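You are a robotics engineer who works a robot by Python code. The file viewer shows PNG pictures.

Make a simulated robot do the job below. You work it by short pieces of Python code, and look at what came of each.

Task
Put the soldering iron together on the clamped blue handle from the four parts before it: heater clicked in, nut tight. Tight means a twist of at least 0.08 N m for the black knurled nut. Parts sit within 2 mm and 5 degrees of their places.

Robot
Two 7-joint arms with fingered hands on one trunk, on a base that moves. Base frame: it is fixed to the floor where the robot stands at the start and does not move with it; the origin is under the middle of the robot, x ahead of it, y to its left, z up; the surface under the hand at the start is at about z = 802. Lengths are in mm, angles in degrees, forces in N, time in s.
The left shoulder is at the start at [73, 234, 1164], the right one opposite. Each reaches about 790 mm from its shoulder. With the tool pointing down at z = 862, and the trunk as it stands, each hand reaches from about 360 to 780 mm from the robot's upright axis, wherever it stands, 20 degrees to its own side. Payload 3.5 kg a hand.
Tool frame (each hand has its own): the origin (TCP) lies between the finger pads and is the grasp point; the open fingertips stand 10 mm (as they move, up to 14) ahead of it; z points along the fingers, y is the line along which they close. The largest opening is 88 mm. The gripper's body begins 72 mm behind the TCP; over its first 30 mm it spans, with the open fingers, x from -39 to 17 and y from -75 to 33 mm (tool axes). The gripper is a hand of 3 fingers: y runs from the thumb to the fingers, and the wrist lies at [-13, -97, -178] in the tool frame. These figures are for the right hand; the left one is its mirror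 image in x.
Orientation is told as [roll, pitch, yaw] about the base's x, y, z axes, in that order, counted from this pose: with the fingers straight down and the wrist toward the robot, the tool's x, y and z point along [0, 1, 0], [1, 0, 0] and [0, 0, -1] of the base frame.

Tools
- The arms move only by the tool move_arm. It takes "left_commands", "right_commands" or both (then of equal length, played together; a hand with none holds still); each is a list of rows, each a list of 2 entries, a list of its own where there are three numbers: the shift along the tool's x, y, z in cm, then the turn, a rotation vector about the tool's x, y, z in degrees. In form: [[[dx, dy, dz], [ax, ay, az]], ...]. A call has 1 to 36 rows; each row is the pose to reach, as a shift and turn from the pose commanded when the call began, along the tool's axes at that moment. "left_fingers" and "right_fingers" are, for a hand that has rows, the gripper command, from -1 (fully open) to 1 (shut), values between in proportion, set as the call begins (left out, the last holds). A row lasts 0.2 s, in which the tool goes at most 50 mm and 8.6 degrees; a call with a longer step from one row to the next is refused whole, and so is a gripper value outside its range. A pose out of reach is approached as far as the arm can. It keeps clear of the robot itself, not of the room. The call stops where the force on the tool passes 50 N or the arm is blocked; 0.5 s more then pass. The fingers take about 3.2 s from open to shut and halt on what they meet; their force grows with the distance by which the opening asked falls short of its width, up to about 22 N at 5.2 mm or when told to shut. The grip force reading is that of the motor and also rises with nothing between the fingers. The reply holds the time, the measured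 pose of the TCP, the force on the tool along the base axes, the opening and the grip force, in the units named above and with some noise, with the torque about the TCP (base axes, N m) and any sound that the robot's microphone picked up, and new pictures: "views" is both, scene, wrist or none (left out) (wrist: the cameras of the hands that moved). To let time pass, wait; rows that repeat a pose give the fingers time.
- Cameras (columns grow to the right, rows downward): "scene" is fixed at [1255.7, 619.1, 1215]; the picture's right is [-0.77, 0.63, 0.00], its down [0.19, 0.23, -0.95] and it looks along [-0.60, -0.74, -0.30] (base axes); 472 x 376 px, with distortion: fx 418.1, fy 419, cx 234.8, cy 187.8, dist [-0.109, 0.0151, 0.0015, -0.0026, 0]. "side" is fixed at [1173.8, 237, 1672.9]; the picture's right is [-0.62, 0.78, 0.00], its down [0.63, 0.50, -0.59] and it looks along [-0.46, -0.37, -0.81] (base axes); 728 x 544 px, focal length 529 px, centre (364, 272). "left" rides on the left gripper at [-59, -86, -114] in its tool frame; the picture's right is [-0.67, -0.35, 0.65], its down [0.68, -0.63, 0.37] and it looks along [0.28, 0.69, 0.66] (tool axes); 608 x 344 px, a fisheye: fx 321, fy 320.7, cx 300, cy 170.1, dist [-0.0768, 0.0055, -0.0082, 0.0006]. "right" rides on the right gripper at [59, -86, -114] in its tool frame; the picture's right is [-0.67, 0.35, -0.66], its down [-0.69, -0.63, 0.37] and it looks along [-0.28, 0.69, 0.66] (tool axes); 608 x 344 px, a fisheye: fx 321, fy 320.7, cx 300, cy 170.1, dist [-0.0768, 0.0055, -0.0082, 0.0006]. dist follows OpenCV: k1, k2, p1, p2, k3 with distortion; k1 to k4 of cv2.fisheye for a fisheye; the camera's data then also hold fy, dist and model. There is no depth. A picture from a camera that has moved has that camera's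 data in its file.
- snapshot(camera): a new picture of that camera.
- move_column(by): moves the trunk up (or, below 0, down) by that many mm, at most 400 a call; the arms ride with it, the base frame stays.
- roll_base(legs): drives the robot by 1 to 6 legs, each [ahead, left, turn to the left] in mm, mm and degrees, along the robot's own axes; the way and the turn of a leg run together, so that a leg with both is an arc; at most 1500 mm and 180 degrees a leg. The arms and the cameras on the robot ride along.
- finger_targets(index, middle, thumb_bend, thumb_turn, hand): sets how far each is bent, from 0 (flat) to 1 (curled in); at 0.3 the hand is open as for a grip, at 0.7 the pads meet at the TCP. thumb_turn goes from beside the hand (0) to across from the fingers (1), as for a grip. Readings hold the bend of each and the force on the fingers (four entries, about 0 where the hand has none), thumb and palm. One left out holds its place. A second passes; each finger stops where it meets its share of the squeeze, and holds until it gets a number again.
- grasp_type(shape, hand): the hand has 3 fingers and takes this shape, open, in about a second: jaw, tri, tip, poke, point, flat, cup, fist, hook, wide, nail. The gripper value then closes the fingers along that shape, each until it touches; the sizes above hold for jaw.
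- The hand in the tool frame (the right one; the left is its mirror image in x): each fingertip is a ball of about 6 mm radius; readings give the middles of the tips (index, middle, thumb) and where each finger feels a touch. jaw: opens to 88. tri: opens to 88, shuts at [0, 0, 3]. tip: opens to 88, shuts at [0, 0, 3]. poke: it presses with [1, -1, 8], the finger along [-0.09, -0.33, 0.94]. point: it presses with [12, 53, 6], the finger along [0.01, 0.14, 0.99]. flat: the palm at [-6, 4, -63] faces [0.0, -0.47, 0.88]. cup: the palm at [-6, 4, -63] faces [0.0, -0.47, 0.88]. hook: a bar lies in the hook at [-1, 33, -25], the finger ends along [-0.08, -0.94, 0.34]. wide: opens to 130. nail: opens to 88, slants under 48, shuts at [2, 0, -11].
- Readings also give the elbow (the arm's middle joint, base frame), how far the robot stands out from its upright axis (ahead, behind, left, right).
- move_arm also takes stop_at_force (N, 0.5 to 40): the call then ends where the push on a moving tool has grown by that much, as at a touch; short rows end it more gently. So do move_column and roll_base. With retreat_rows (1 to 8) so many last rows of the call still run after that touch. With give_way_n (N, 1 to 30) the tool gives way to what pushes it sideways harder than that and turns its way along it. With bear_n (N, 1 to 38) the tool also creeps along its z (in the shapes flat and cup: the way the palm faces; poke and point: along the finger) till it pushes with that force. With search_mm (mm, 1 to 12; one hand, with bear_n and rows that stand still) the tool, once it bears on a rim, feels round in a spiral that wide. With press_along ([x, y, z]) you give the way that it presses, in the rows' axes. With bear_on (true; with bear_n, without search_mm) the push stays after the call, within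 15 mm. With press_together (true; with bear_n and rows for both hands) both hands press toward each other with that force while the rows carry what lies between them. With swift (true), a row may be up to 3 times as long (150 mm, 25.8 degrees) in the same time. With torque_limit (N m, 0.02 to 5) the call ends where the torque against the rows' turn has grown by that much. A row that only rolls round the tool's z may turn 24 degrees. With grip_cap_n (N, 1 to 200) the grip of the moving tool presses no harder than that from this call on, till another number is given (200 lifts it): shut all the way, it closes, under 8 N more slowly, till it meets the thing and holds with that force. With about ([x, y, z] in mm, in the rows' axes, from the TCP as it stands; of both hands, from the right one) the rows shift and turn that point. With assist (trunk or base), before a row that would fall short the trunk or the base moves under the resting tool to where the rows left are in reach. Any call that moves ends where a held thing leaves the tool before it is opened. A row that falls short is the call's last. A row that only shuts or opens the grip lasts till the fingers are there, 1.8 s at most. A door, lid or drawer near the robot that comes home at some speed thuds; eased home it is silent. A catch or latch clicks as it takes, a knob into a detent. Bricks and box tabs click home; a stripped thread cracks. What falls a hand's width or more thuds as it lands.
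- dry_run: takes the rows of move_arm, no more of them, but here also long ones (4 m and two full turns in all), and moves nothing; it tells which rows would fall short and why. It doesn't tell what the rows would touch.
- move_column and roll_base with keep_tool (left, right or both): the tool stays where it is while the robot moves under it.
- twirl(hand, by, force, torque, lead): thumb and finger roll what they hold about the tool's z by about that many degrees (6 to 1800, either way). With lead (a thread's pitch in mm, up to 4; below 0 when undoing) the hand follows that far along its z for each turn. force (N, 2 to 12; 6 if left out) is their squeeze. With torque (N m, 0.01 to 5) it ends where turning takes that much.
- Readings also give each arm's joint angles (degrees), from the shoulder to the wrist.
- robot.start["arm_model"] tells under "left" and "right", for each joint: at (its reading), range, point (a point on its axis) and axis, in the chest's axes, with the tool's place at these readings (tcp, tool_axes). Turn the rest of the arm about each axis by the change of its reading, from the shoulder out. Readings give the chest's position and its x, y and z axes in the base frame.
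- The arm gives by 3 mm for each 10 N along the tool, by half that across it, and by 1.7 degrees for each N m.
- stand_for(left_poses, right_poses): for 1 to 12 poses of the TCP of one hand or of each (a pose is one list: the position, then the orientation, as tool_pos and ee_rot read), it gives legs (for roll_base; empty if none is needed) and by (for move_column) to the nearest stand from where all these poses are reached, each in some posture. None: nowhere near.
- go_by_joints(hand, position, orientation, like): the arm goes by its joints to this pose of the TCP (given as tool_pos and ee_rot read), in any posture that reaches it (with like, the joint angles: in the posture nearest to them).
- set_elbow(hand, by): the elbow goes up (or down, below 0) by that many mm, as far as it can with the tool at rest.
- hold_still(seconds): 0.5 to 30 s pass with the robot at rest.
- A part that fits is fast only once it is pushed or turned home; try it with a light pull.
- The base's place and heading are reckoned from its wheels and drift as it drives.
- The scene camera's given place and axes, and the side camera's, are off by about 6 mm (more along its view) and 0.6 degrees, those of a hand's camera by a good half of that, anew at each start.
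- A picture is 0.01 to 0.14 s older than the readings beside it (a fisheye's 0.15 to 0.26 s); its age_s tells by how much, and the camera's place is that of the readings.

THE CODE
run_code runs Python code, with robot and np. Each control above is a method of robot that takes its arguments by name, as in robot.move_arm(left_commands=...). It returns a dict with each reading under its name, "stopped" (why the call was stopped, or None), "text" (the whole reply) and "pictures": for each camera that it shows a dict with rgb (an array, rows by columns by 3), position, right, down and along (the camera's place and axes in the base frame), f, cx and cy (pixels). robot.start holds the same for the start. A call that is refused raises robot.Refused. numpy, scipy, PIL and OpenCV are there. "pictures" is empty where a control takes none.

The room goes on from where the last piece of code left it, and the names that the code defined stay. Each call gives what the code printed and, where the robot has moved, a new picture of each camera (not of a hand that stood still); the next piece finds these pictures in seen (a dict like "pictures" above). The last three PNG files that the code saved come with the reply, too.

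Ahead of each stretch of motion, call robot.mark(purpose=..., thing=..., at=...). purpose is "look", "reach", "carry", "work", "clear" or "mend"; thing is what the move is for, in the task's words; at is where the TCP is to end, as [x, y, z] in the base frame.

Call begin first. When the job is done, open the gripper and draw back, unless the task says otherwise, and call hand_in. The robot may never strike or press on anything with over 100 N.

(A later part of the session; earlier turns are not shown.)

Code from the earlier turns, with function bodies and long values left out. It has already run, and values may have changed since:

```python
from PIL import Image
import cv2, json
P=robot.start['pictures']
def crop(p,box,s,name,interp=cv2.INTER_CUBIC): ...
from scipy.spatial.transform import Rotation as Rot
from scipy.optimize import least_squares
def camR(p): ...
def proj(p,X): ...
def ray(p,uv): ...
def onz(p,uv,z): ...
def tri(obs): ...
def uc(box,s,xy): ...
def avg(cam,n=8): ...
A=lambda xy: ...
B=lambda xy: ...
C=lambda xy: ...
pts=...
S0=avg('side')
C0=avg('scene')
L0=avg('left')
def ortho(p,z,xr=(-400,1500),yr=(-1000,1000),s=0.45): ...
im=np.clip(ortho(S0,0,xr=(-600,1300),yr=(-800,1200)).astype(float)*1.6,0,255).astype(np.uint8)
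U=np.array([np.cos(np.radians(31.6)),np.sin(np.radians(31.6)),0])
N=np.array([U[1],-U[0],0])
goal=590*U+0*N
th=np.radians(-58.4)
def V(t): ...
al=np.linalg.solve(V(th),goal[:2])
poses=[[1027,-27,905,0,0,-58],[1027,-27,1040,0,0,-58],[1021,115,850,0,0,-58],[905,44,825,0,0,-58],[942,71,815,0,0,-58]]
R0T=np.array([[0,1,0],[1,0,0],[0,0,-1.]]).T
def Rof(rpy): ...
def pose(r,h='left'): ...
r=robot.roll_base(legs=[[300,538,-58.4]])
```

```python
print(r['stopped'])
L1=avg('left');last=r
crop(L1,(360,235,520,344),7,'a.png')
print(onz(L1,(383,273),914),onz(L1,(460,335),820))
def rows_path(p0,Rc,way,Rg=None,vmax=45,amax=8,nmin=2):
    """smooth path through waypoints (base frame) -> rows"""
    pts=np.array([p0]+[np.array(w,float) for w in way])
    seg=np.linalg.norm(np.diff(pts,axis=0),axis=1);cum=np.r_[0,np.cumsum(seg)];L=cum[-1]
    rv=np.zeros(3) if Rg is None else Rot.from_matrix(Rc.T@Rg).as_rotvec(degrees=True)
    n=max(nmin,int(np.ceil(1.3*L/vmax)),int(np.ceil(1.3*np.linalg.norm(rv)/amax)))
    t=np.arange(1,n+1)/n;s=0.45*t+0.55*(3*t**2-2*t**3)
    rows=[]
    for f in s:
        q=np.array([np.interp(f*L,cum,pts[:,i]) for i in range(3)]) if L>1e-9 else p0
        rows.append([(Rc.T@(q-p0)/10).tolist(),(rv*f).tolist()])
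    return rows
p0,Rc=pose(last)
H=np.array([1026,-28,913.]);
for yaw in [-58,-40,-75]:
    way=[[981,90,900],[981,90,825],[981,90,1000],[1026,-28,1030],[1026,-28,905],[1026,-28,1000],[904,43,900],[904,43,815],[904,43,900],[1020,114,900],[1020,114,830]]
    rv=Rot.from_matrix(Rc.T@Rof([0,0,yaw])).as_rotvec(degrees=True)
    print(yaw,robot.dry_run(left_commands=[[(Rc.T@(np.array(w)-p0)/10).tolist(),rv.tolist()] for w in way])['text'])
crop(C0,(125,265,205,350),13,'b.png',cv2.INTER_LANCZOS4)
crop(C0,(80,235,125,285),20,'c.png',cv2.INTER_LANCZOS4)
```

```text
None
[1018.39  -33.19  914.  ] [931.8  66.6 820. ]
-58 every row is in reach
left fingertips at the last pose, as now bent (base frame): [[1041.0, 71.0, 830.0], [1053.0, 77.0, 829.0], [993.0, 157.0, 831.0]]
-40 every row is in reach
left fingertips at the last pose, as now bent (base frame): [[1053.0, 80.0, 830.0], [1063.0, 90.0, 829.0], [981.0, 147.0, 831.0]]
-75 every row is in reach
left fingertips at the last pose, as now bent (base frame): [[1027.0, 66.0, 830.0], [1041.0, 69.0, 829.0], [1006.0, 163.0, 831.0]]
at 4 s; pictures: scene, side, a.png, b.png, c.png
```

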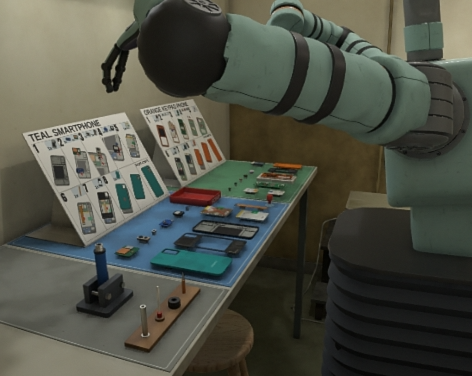

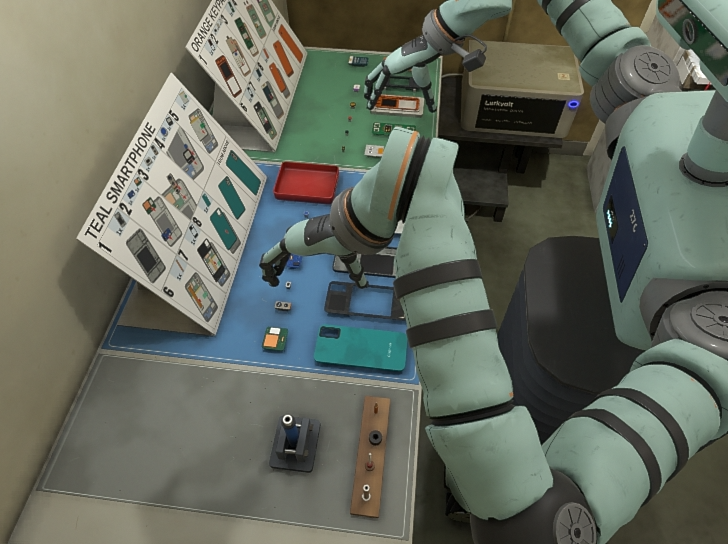

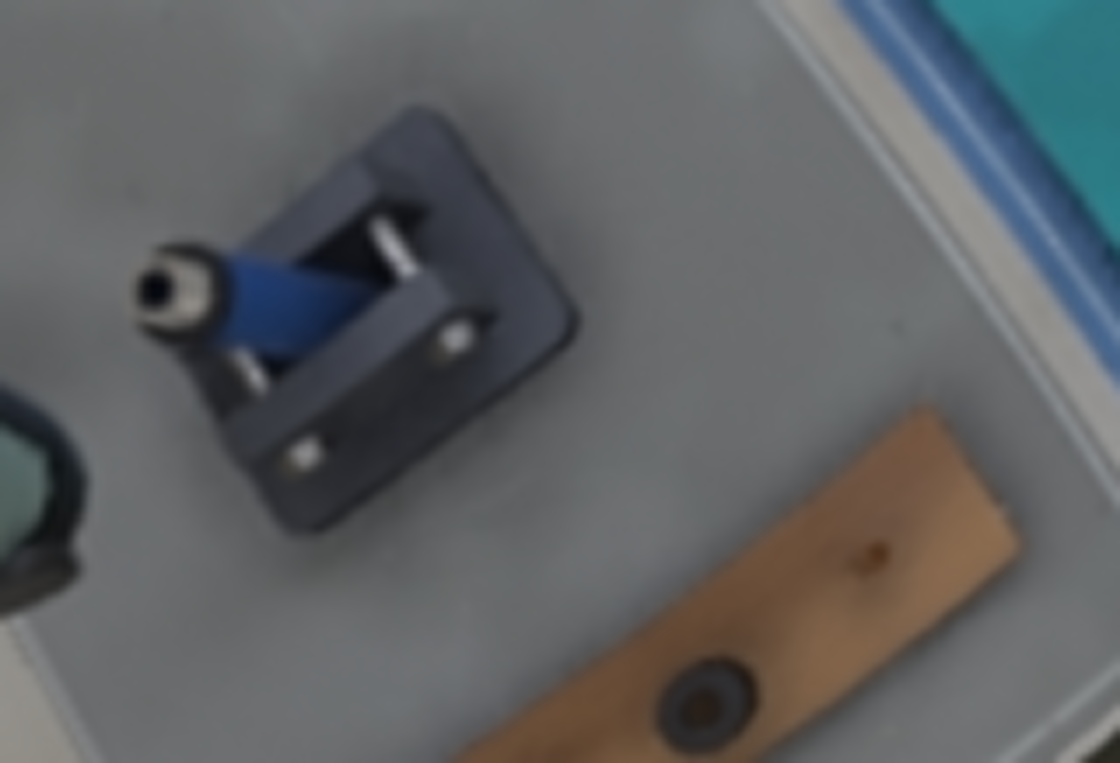

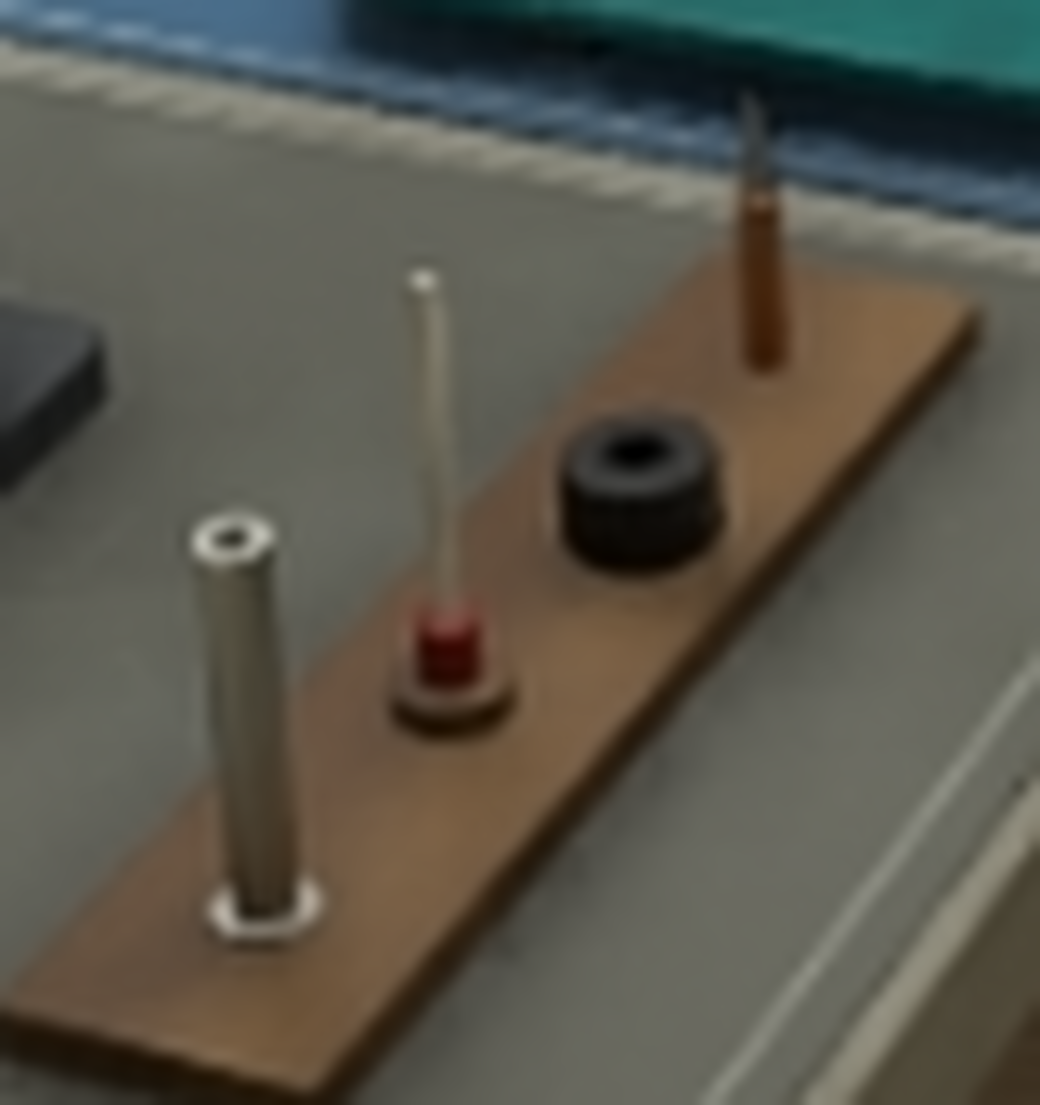

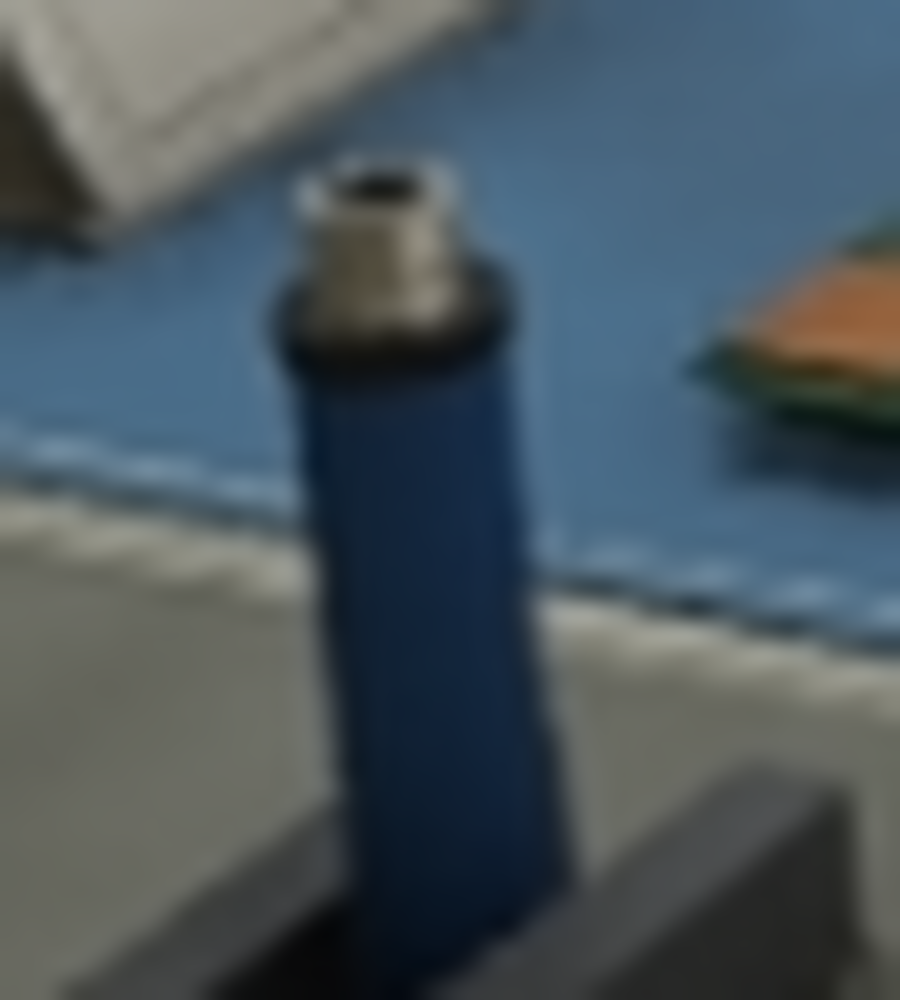

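```python
YAW=-58.2;RG=Rof([0,0,YAW])
def brief(r,h='left'):
    ks=['tool_pos','ee_rot','ft_force','torque','width','gripper_force','bend','finger forces','fingertips']
    print('t',r['time_s'],'stopped',r['stopped'],'|',' '.join(f"{k}={r.get(h+'_'+k)}" for k in ks))
    std=('time_s','right_','trunk','robot x','stands','chest','left_shape','left_joint','left_elbow')+tuple(h+'_'+k for k in ks)
    for l in r['text'].split('\n'):
        if not l.startswith(std): print('   >',l)
def go(way,Rg=None,fingers=None,vmax=45,nmin=2,**kw):
    global last
    p0,Rc=pose(last)
    rows=rows_path(p0,Rc,way,Rg,vmax=vmax,nmin=nmin)
    if fingers is not None: kw['left_fingers']=fingers
    last=robot.move_arm(left_commands=rows,**kw);brief(last);return last
robot.mark(purpose='reach',thing='heater',at=[972,86.5,892])
last=robot.grasp_type(shape='tip',hand='left');brief(last)
go([[966,73,970],[972,86.5,892]],RG,fingers=0.4)
print(last['left_joint angles'],last['left_elbow'],last['chest position'])
```

```text
t 4.8 stopped None | tool_pos=[925.4, -18.0, 1178.7] ee_rot=[0.1, 0.1, -58.1] ft_force=[0.2, -0.7, -0.3] torque=[0.02, -0.01, 0.01] width=86.1 gripper_force=0.1 bend=[0.31, 0.92, 0.33, 0.97] finger forces=[0.0, 0.1, 0.0, 0.0, 0.1, 0.0] fingertips=[[0.2, 47.9, 1.6], [7.3, -3.3, -38.1], [-0.3, -49.5, 1.3]]
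t 7.8 stopped None | tool_pos=[970.2, 88.2, 894.2] ee_rot=[-0.2, 0.1, -58.1] ft_force=[-0.1, 0.6, -0.4] torque=[0.01, 0.01, -0.02] width=25.0 gripper_force=0.0 bend=[0.58, 0.93, 0.59, 1.0] finger forces=[0.1, 0.0, 0.1, 0.0, 0.0, 0.0] fingertips=[[-0.4, 18.8, 1.9], [7.6, -3.7, -38.6], [0.1, -19.0, 2.6]]
   > left joints allow a turn about the tool's z of: [300.0, -50.0]
[33.7, 81.8, -38.2, 132.4, 64.6, -77.7, 88.0] [1023.3, 448.5, 1110.6] [503.0, 293.6, 1151.4]
at 8 s; pictures: scene, left, side
```

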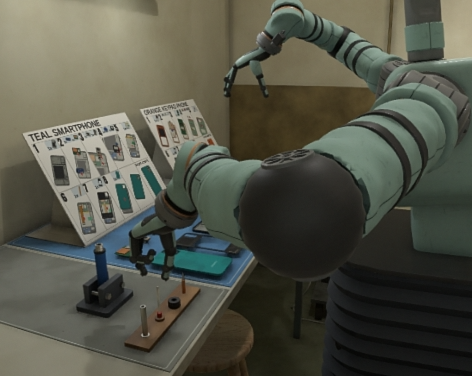

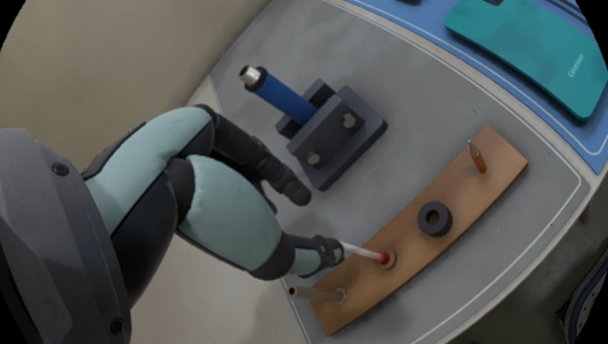

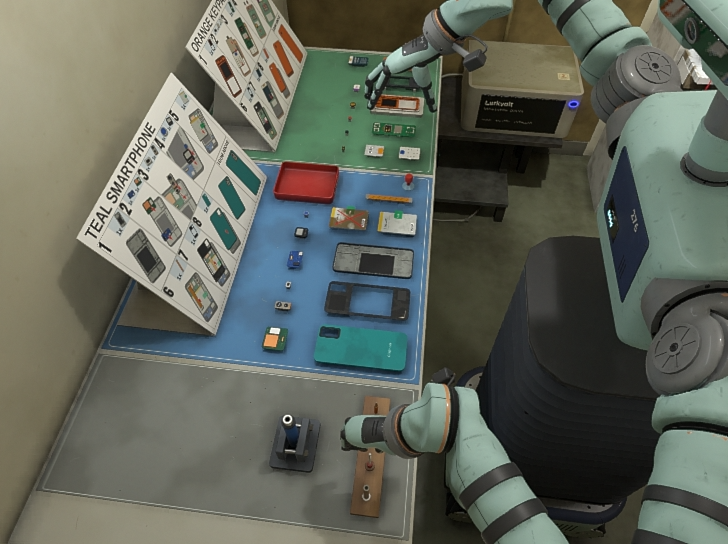

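```python
L2=avg('left');C2=avg('scene');S2=avg('side');r2=last
def toolpts(r,pts,h='left'):
    p,R=pose(r,h);return p+np.atleast_2d(np.array(pts,float))@R.T
def cropm(p,box,s,name,pts=None,gain=1.0,lines=None,gamma=1.0):
    x0,y0,x1,y1=box
    c=cv2.resize(np.ascontiguousarray(p['rgb'][y0:y1,x0:x1]).astype(np.float32),None,fx=s,fy=s,interpolation=cv2.INTER_CUBIC)
    c=np.ascontiguousarray(np.clip(255*(np.clip(c*gain,0,255)/255)**gamma,0,255).astype(np.uint8))
    f=lambda X:(np.atleast_2d(proj(p,X))+.5-np.array([x0,y0]))*s-.5
    if pts is not None:
        for q in f(pts): cv2.drawMarker(c,(int(round(q[0])),int(round(q[1]))),(255,255,0),cv2.MARKER_CROSS,9,1)
    for ln in lines or []:
        cv2.polylines(c,[np.int32(np.round(f(ln)*16))],False,(0,255,0),1,cv2.LINE_AA,4)
    if name: Image.fromarray(c).save(name)
    return c
def circ(c,r,ax=(0,0,1)):
    ax=np.array(ax,float);ax/=np.linalg.norm(ax);a=np.cross(ax,[1,0.1,0]);a/=np.linalg.norm(a);b=np.cross(ax,a)
    t=np.linspace(0,2*np.pi,49);return np.array(c)+r*(np.outer(np.cos(t),a)+np.outer(np.sin(t),b))
def balls(p,X,r=6): return [circ(x,r,x-p['position']) for x in X]
ft=toolpts(r2,r2['left_fingertips'])
p_,R_=pose(r2);print(R_.T@(L2['position']-p_),camR(L2)@R_)
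cropm(L2,(270,170,460,344),6,'a.png',ft,lines=balls(L2,ft),gamma=.7)
cropm(C2,(115,215,205,355),8,'b.png',ft,lines=balls(C2,ft),gamma=.7)
cropm(L2,(225,45,545,200),4,'c.png',gamma=.8)
```

```text
[ -60.22  -86.32 -113.94] [[-0.67 -0.35  0.66]
 [ 0.69 -0.63  0.36]
 [ 0.29  0.69  0.66]]
at 8 s; pictures: a.png, b.png, c.png
```

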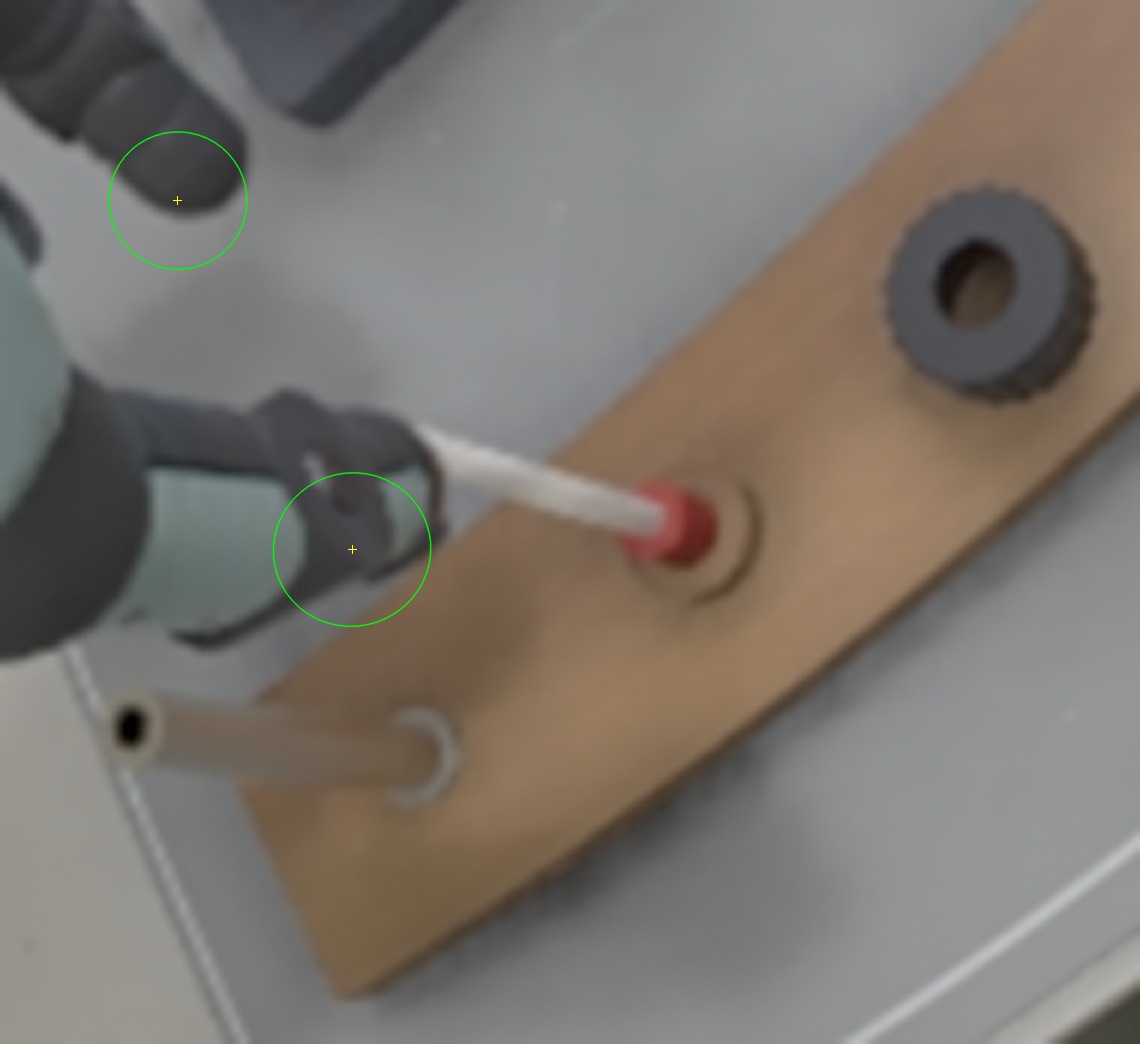

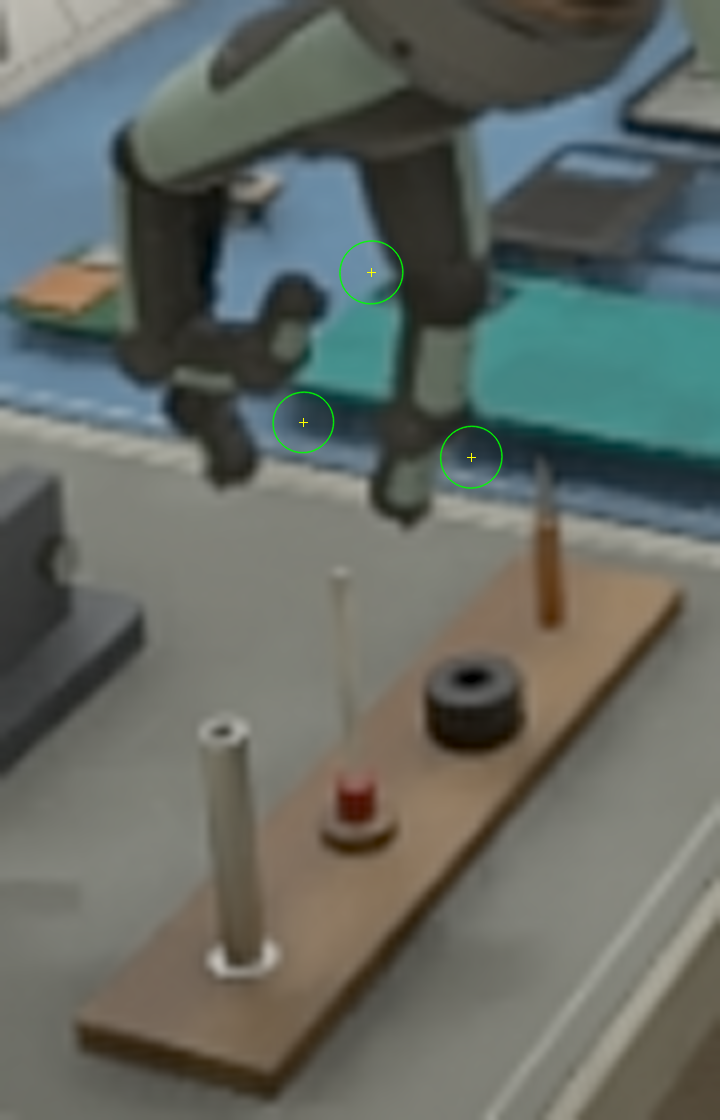

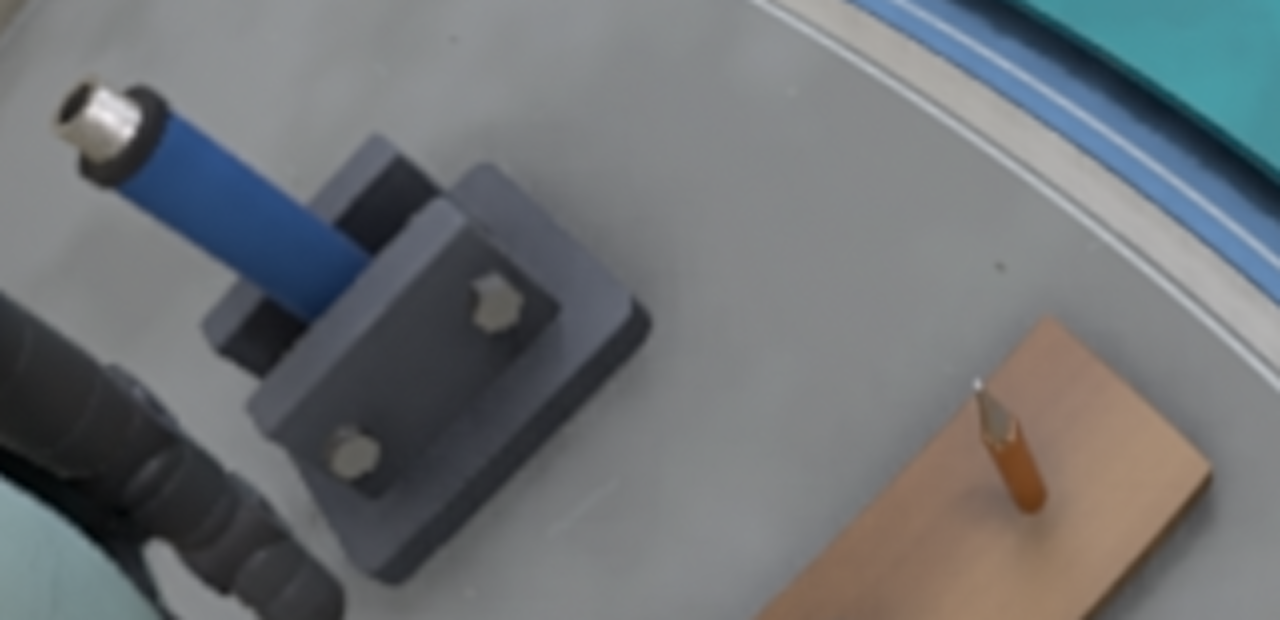

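```python
ps=[robot.snapshot(camera='left') for i in range(20)]
print(ps[0].keys())
pp=np.array([q['pictures']['left']['position'] for q in ps]);print(pp.mean(0),pp.std(0))
pa=np.array([q['pictures']['left']['along'] for q in ps]);print(pa.std(0)*57.3)
for nm,p,rr in [('L0',L0,robot.start),('L1',L1,r),('L2',L2,r2)]:
    p_,R_=pose(rr);print(nm,R_.T@(p['position']-p_),np.round(camR(p)@R_,4).tolist())
ft1=toolpts(r,r['left_fingertips'])
cropm(L1,(230,120,390,335),5,'a.png',ft1,lines=balls(L1,ft1),gamma=.6)
cropm(L2,(265,165,365,285),9,'b.png',None,gamma=.55)
cropm(S2,(325,400,405,520),9,'c.png',ft,lines=balls(S2,ft),gamma=.7)
```

```text
dict_keys(['stopped', 'text', 'taken', 'pictures'])
[ 873.9  129.7 1008.5] [0. 0. 0.]
[0. 0. 0.]
L0 [ -58.4   -85.3  -115.35] [[-0.6705, -0.3505, 0.654], [0.6863, -0.6276, 0.3675], [0.2817, 0.6952, 0.6613]]
L1 [ -58.1   -86.27 -113.8 ] [[-0.6713, -0.3493, 0.6537], [0.6853, -0.6284, 0.368], [0.2822, 0.6951, 0.6613]]
L2 [ -60.22  -86.32 -113.94] [[-0.6684, -0.3481, 0.6573], [0.6864, -0.6294, 0.3646], [0.2868, 0.6948, 0.6595]]
at 8 s; pictures: a.png, b.png, c.png
```

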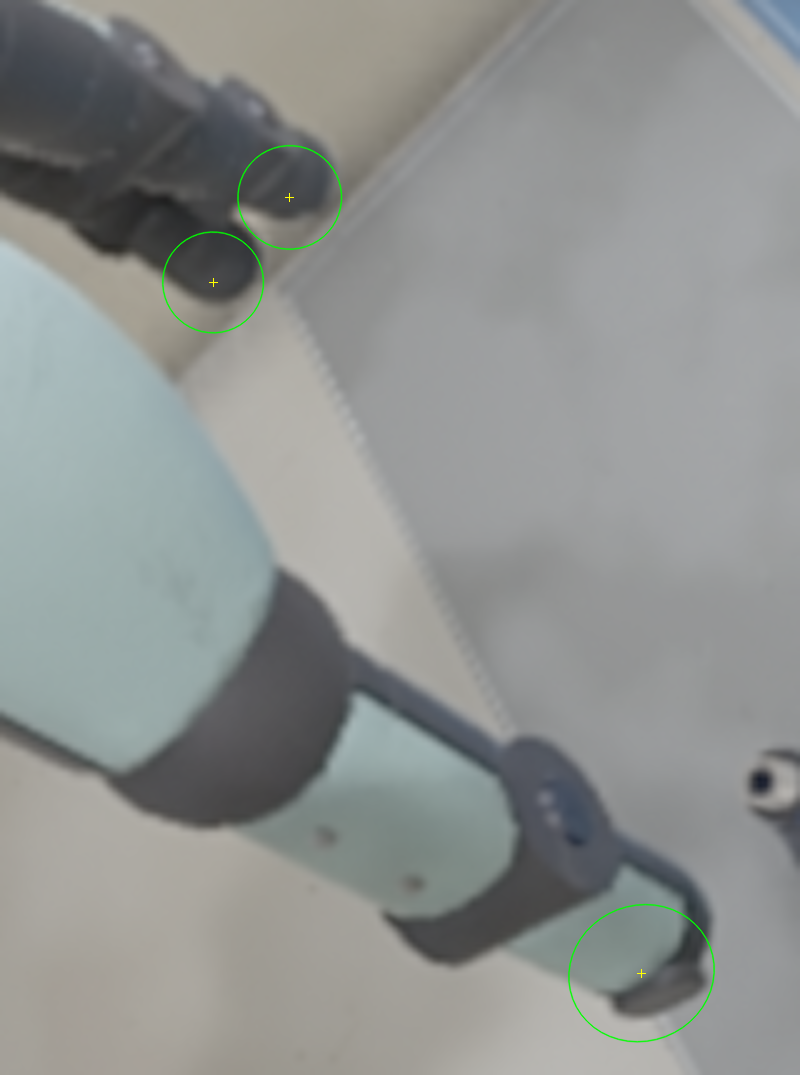

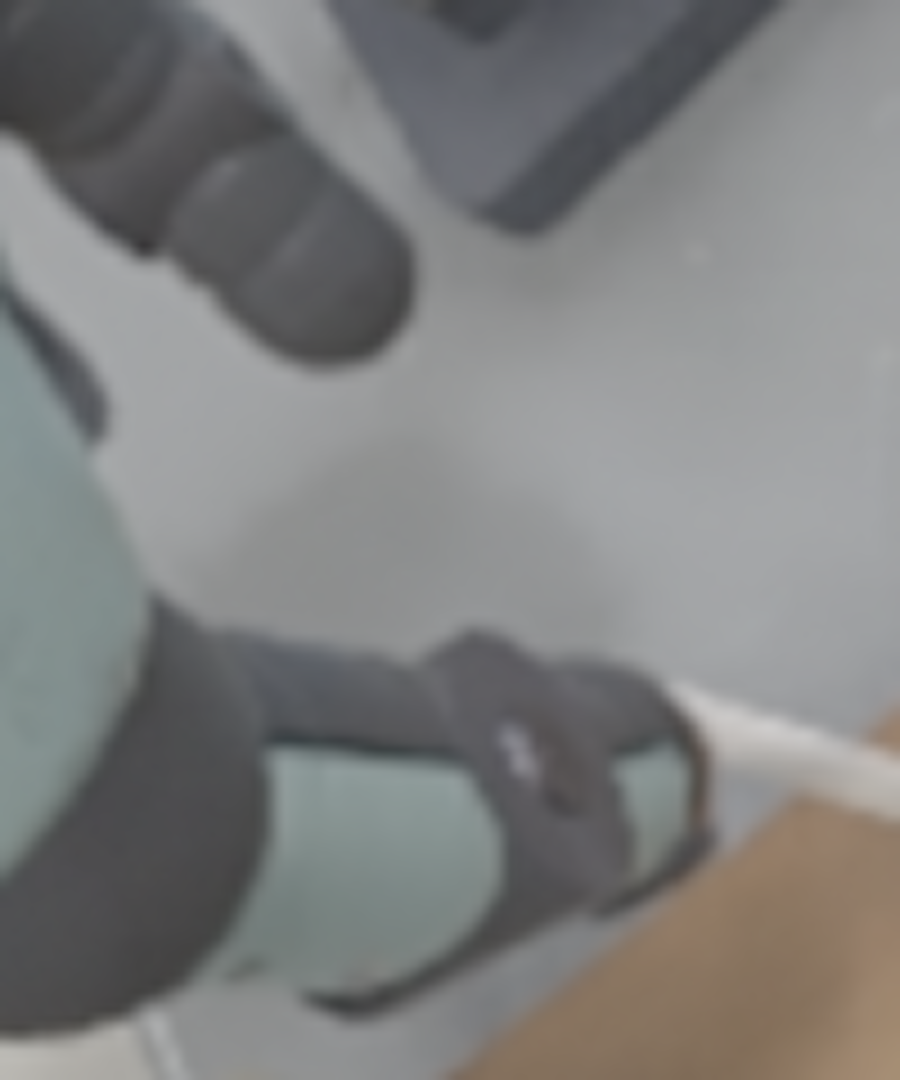

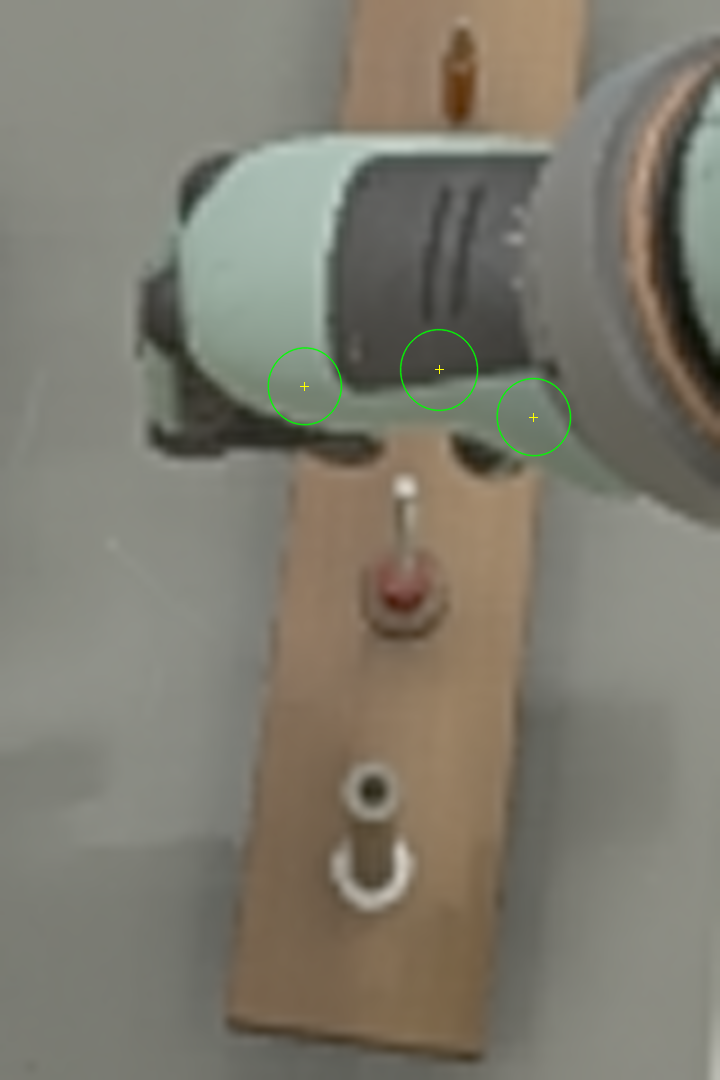

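```python
def orth(M):
    u,s,vt=np.linalg.svd(M);return u@vt
MC=orth(np.mean([camR(p)@pose(rr)[1] for p,rr in [(L0,robot.start),(L1,r),(L2,r2)]],0))
TC=np.mean([(orth(camR(p)).T@MC).T@(p['position']-pose(rr)[0]) for p,rr in [(L0,robot.start),(L1,r),(L2,r2)]],0);print(TC)
def tool_of(p):
    R=orth(camR(p)).T@MC;return p['position']-R@TC,R
def corr(p,x):
    q=dict(p);Rc=orth(camR(p));q['position']=p['position']+x[:3]@Rc
    Rn=Rot.from_rotvec(x[3:6],degrees=True).as_matrix()@Rc;q['right'],q['down'],q['along']=Rn;return q
def drift(p,d):
    q=dict(p);Rz=Rot.from_euler('z',d[2],degrees=True).as_matrix();c=np.array([495,305,0.])
    q['position']=Rz@(p['position']-c)+c+np.array([d[0],d[1],0])
    for k in ['right','down','along']: q[k]=Rz@p[k]
    return q
E1=lambda xy:uc((360,235),7,xy);E2=lambda xy:uc((270,170),6,xy);E3=lambda xy:uc((225,45),4,xy);E4=lambda xy:uc((115,215),8,xy)
E5=lambda xy:uc((230,120),5,xy);E6=lambda xy:uc((265,165),9,xy)
VIEWS={'L0':L0,'L1':L1,'L2':L2}
OBS=[]
for k,v in pts.items():
    w=2 if k in('tip_top','tip_base') else 1
    OBS+=[('scene',k,A(v[0]),.35*w),('side',k,B(v[1]),.35*w),('L0',k,C(v[2]),.8*w)]
for k,xy,s in [('handle_top',(156,290),.4),('nut_top',(704,708),.4),('tip_base',(877,555),.7),('c3',(1021,543),.6),('c4',(927,400),.6)]: OBS.append(('L1',k,E1(xy),s))
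OBS+=[('side','c4',B((772,74)),.4),('L0','c4',C((768,625)),.8)]
for k,xy,s in [('sleeve_top',(130,727),.4),('sleeve_base',(414,757),.5),('plug_top',(655,521),.7),('nut_top',(975,283),.4),('c2',(338,997),.7),('c1',(214,742),3)]: OBS.append(('L2',k,E2(xy),s))
for k,xy,s in [('handle_top',(76,103),.5),('tip_top',(978,384),.5),('tip_base',(1031,499),.7),('c3',(1212,465),.6),('c4',(1046,313),.6),('bolt1',(497,309),.6),('bolt2',(355,458),.6),('speck',(1000,267),.5)]: OBS.append(('L2',k,E3(xy),s))
OBS+=[('side','speck',B((699,66)),.4),('L1','speck',E1((898,327)),.7),('scene','bolt2',A((343,467)),.7),('side','bolt2',B((360,488)),1),('side','bolt1',B((398,298)),1)]
# fingertip observations: (camera view, hand view giving the tool pose, tool point, uv, sigma)
FOBS=[('L2','L2',r2['left_fingertips'][0],E6((322,275)),.6),('L2','L2',r2['left_fingertips'][2],E6((592,768)),1.5),
('L1','L1',r['left_fingertips'][0],E5((288,173)),.7),('L1','L1',r['left_fingertips'][1],E5((213,256)),.7),('L1','L1',r['left_fingertips'][2],E5((642,922)),2),
('scene','L2',r2['left_fingertips'][0],E4((228,456)),.5),('scene','L2',r2['left_fingertips'][2],E4((401,490)),.5),('scene','L2',r2['left_fingertips'][1],E4((296,301)),.6)]
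LM0={'c4':[890,8,808],'bolt1':[995,-25,830],'bolt2':[1025,0,830],'speck':[900,-10,802]}
for k,v in pts.items(): LM0[k]=tri([(P['scene'],A(v[0])),(P['side'],B(v[1]))])[0]
VERT=[('sleeve_top','sleeve_base'),('heater_top','plug_top'),('tip_top','tip_base')]
FLAT=['c1','c2','c3','c4']
def ba(verbose=True):
    global CAL,LM
    names=list(LM0)
    def unpack(x):
        cams={'scene':drift(corr(C0,x[6:12]),x[18:21]),'side':drift(corr(S0,x[12:18]),x[18:21])}
        for k,p in VIEWS.items(): cams[k]=corr(p,x[:6])
        cams['L0']=drift(cams['L0'],x[18:21])
        return cams,{k:x[21+3*i:24+3*i] for i,k in enumerate(names)}
    tl={k:tool_of(p) for k,p in VIEWS.items()}
    def res(x):
        cams,lm=unpack(x);o=[]
        for c,k,uv,s in OBS: o+=list((proj(cams[c],lm[k])-uv)/s)
        for c,v,tp,uv,s in FOBS: o+=list((proj(cams[c],tl[v][0]+tl[v][1]@np.array(tp))-uv)/s)
        o+=list(x[:21]/np.array([2.5,2.5,3,.3,.3,.3]+[4,4,7,.5,.5,.5]*2+[10,10,1]))
        for a,b in VERT: o+=list((lm[a]-lm[b])[:2]/.4)
        zm=np.mean([lm[k][2] for k in FLAT]);o+=[(lm[k][2]-zm)/.3 for k in FLAT]
        return np.array(o)
    x0=np.r_[np.zeros(21),np.concatenate([LM0[k] for k in names])]
    s=least_squares(res,x0,loss='soft_l1',f_scale=1.5);CAL=s.x[:21];cams,LM=unpack(s.x)
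    sd=np.sqrt(np.diag(np.linalg.inv(s.jac.T@s.jac)))
    if verbose:
        print('cost',s.cost,'n',len(s.fun),'cal',CAL)
        for i,k in enumerate(names): print(k,LM[k],sd[21+3*i:24+3*i])
        rr=res(s.x)
        for i,o in enumerate(OBS+FOBS):
            if np.abs(rr[2*i:2*i+2]).max()>1.5 or i>=len(OBS): print('res',o[0],o[1],rr[2*i:2*i+2]*o[-1])
ba()
cL=lambda p:corr(p,CAL[:6]);cC=lambda p:drift(corr(p,CAL[6:12]),CAL[18:21]);cS=lambda p:drift(corr(p,CAL[12:18]),CAL[18:21])
print(tool_of(L2))
```

```text
[ -58.91  -85.96 -114.36]
cost 14.903586126501455 n 165 cal [ -0.75   2.79  -3.1    0.34  -0.35  -0.32   4.46  -0.78  -2.91  -0.57  -0.13  -0.04  -0.16  -0.38   0.43  -0.13  -0.04  -0.23 -10.4   -0.91   0.86]
c4 [881.26  15.21 810.25] [0.7  0.74 0.84]
bolt1 [985.5  -11.1  831.64] [1.21 1.52 1.87]
bolt2 [1020.97   11.65  831.56] [0.97 0.98 1.18]
speck [888.26  -2.24 802.34] [0.71 1.01 1.52]
handle_top [1016.46  -21.71  917.24] [0.63 0.61 0.62]
sleeve_top [1007.84  120.25  863.31] [0.54 0.41 0.6 ]
sleeve_base [1007.82  120.23  811.7 ] [0.56 0.44 0.8 ]
heater_top [968.86  95.99 872.48] [0.54 0.55 0.84]
plug_top [968.93  95.91 823.01] [0.53 0.5  0.87]
nut_top [929.34  75.99 823.51] [0.51 0.51 0.89]
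tip_top [892.51  47.9  852.95] [0.57 0.74 1.17]
tip_base [892.52  47.94 809.87] [0.6  0.73 1.36]
c1 [1041.29  116.83  810.12] [0.71 0.7  0.83]
c2 [1018.    152.29  810.3 ] [0.68 0.56 0.8 ]
c3 [858.24  51.62 810.13] [0.67 0.69 0.84]
res L2 L2 [-0.05 -0.23]
res L2 L2 [-0.56  1.35]
res L1 L1 [-0.03 -0.2 ]
res L1 L1 [-0.02  0.09]
res L1 L1 [-0.2   0.51]
res scene L2 [ 0.7  -0.14]
res scene L2 [-0.35  0.09]
res scene L2 [0.23 0.58]
(array([969.3 ,  88.12, 894.  ]), array([[ 0.85,  0.53, -0.  ],
       [ 0.53, -0.85,  0.  ],
       [-0.  , -0.  , -1.  ]]))
at 8 s; pictures: none, as the robot has not moved
```

```python
def now():
    return tool_of(robot.snapshot(camera='left')['pictures']['left'])
def rpy(R): return Rot.from_matrix(R@R0T.T).as_euler('xyz',degrees=True)
def go(way,Rg=None,fingers=None,vmax=45,nmin=2,hold=0,**kw):
    global last
    p0,Rc=now()
    rows=rows_path(p0,Rc,way,Rg,vmax=vmax,nmin=nmin);rows+=[rows[-1]]*hold
    if fingers is not None: kw['left_fingers']=fingers
    last=robot.move_arm(left_commands=rows,**kw);brief(last)
    p,R=now();print('   now',p,rpy(R),'err',p-np.array(way[-1]));return last
robot.mark(purpose='reach',thing='heater',at=[968.9,96,859])
go([[969,95,882],[968.9,95.95,859]],RG,fingers=0.58,nmin=5)
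L3=avg('left');C3=avg('scene');r3=last
def tp(p,pts): 
    a,R=tool_of(p);return a+np.atleast_2d(np.array(pts,float))@R.T
ft=tp(L3,r3['left_fingertips']);lm=np.array(list(LM.values()))
cropm(cL(L3),(270,160,460,320),6,'a.png',np.r_[ft,lm],lines=balls(cL(L3),ft,5.5),gamma=.7)
cropm(cC(C3),(120,245,200,345),10,'b.png',np.r_[ft,lm],lines=balls(cC(C3),ft,5.5),gamma=.7)
cropm(cL(L3),(190,15,530,190),4,'c.png',lm,gamma=.8)
```

```text
t 9.2 stopped None | tool_pos=[970.2, 94.2, 859.7] ee_rot=[-0.1, 0.1, -58.1] ft_force=[-0.4, -0.8, 0.1] torque=[-0.02, 0.03, 0.01] width=17.5 gripper_force=0.0 bend=[0.61, 0.93, 0.62, 1.0] finger forces=[0.0, 0.0, 0.1, 0.1, 0.1, 0.0] fingertips=[[-1.3, 14.7, 3.9], [7.5, -3.2, -39.3], [-0.8, -16.2, 3.0]]
   > left joints allow a turn about the tool's z of: [290.0, -50.0]
   now [969.49  94.06 857.56] [  0.     0.19 -58.04] err [ 0.59 -1.89 -1.44]
at 9 s; pictures: scene, left, side, a.png, b.png, c.png
```

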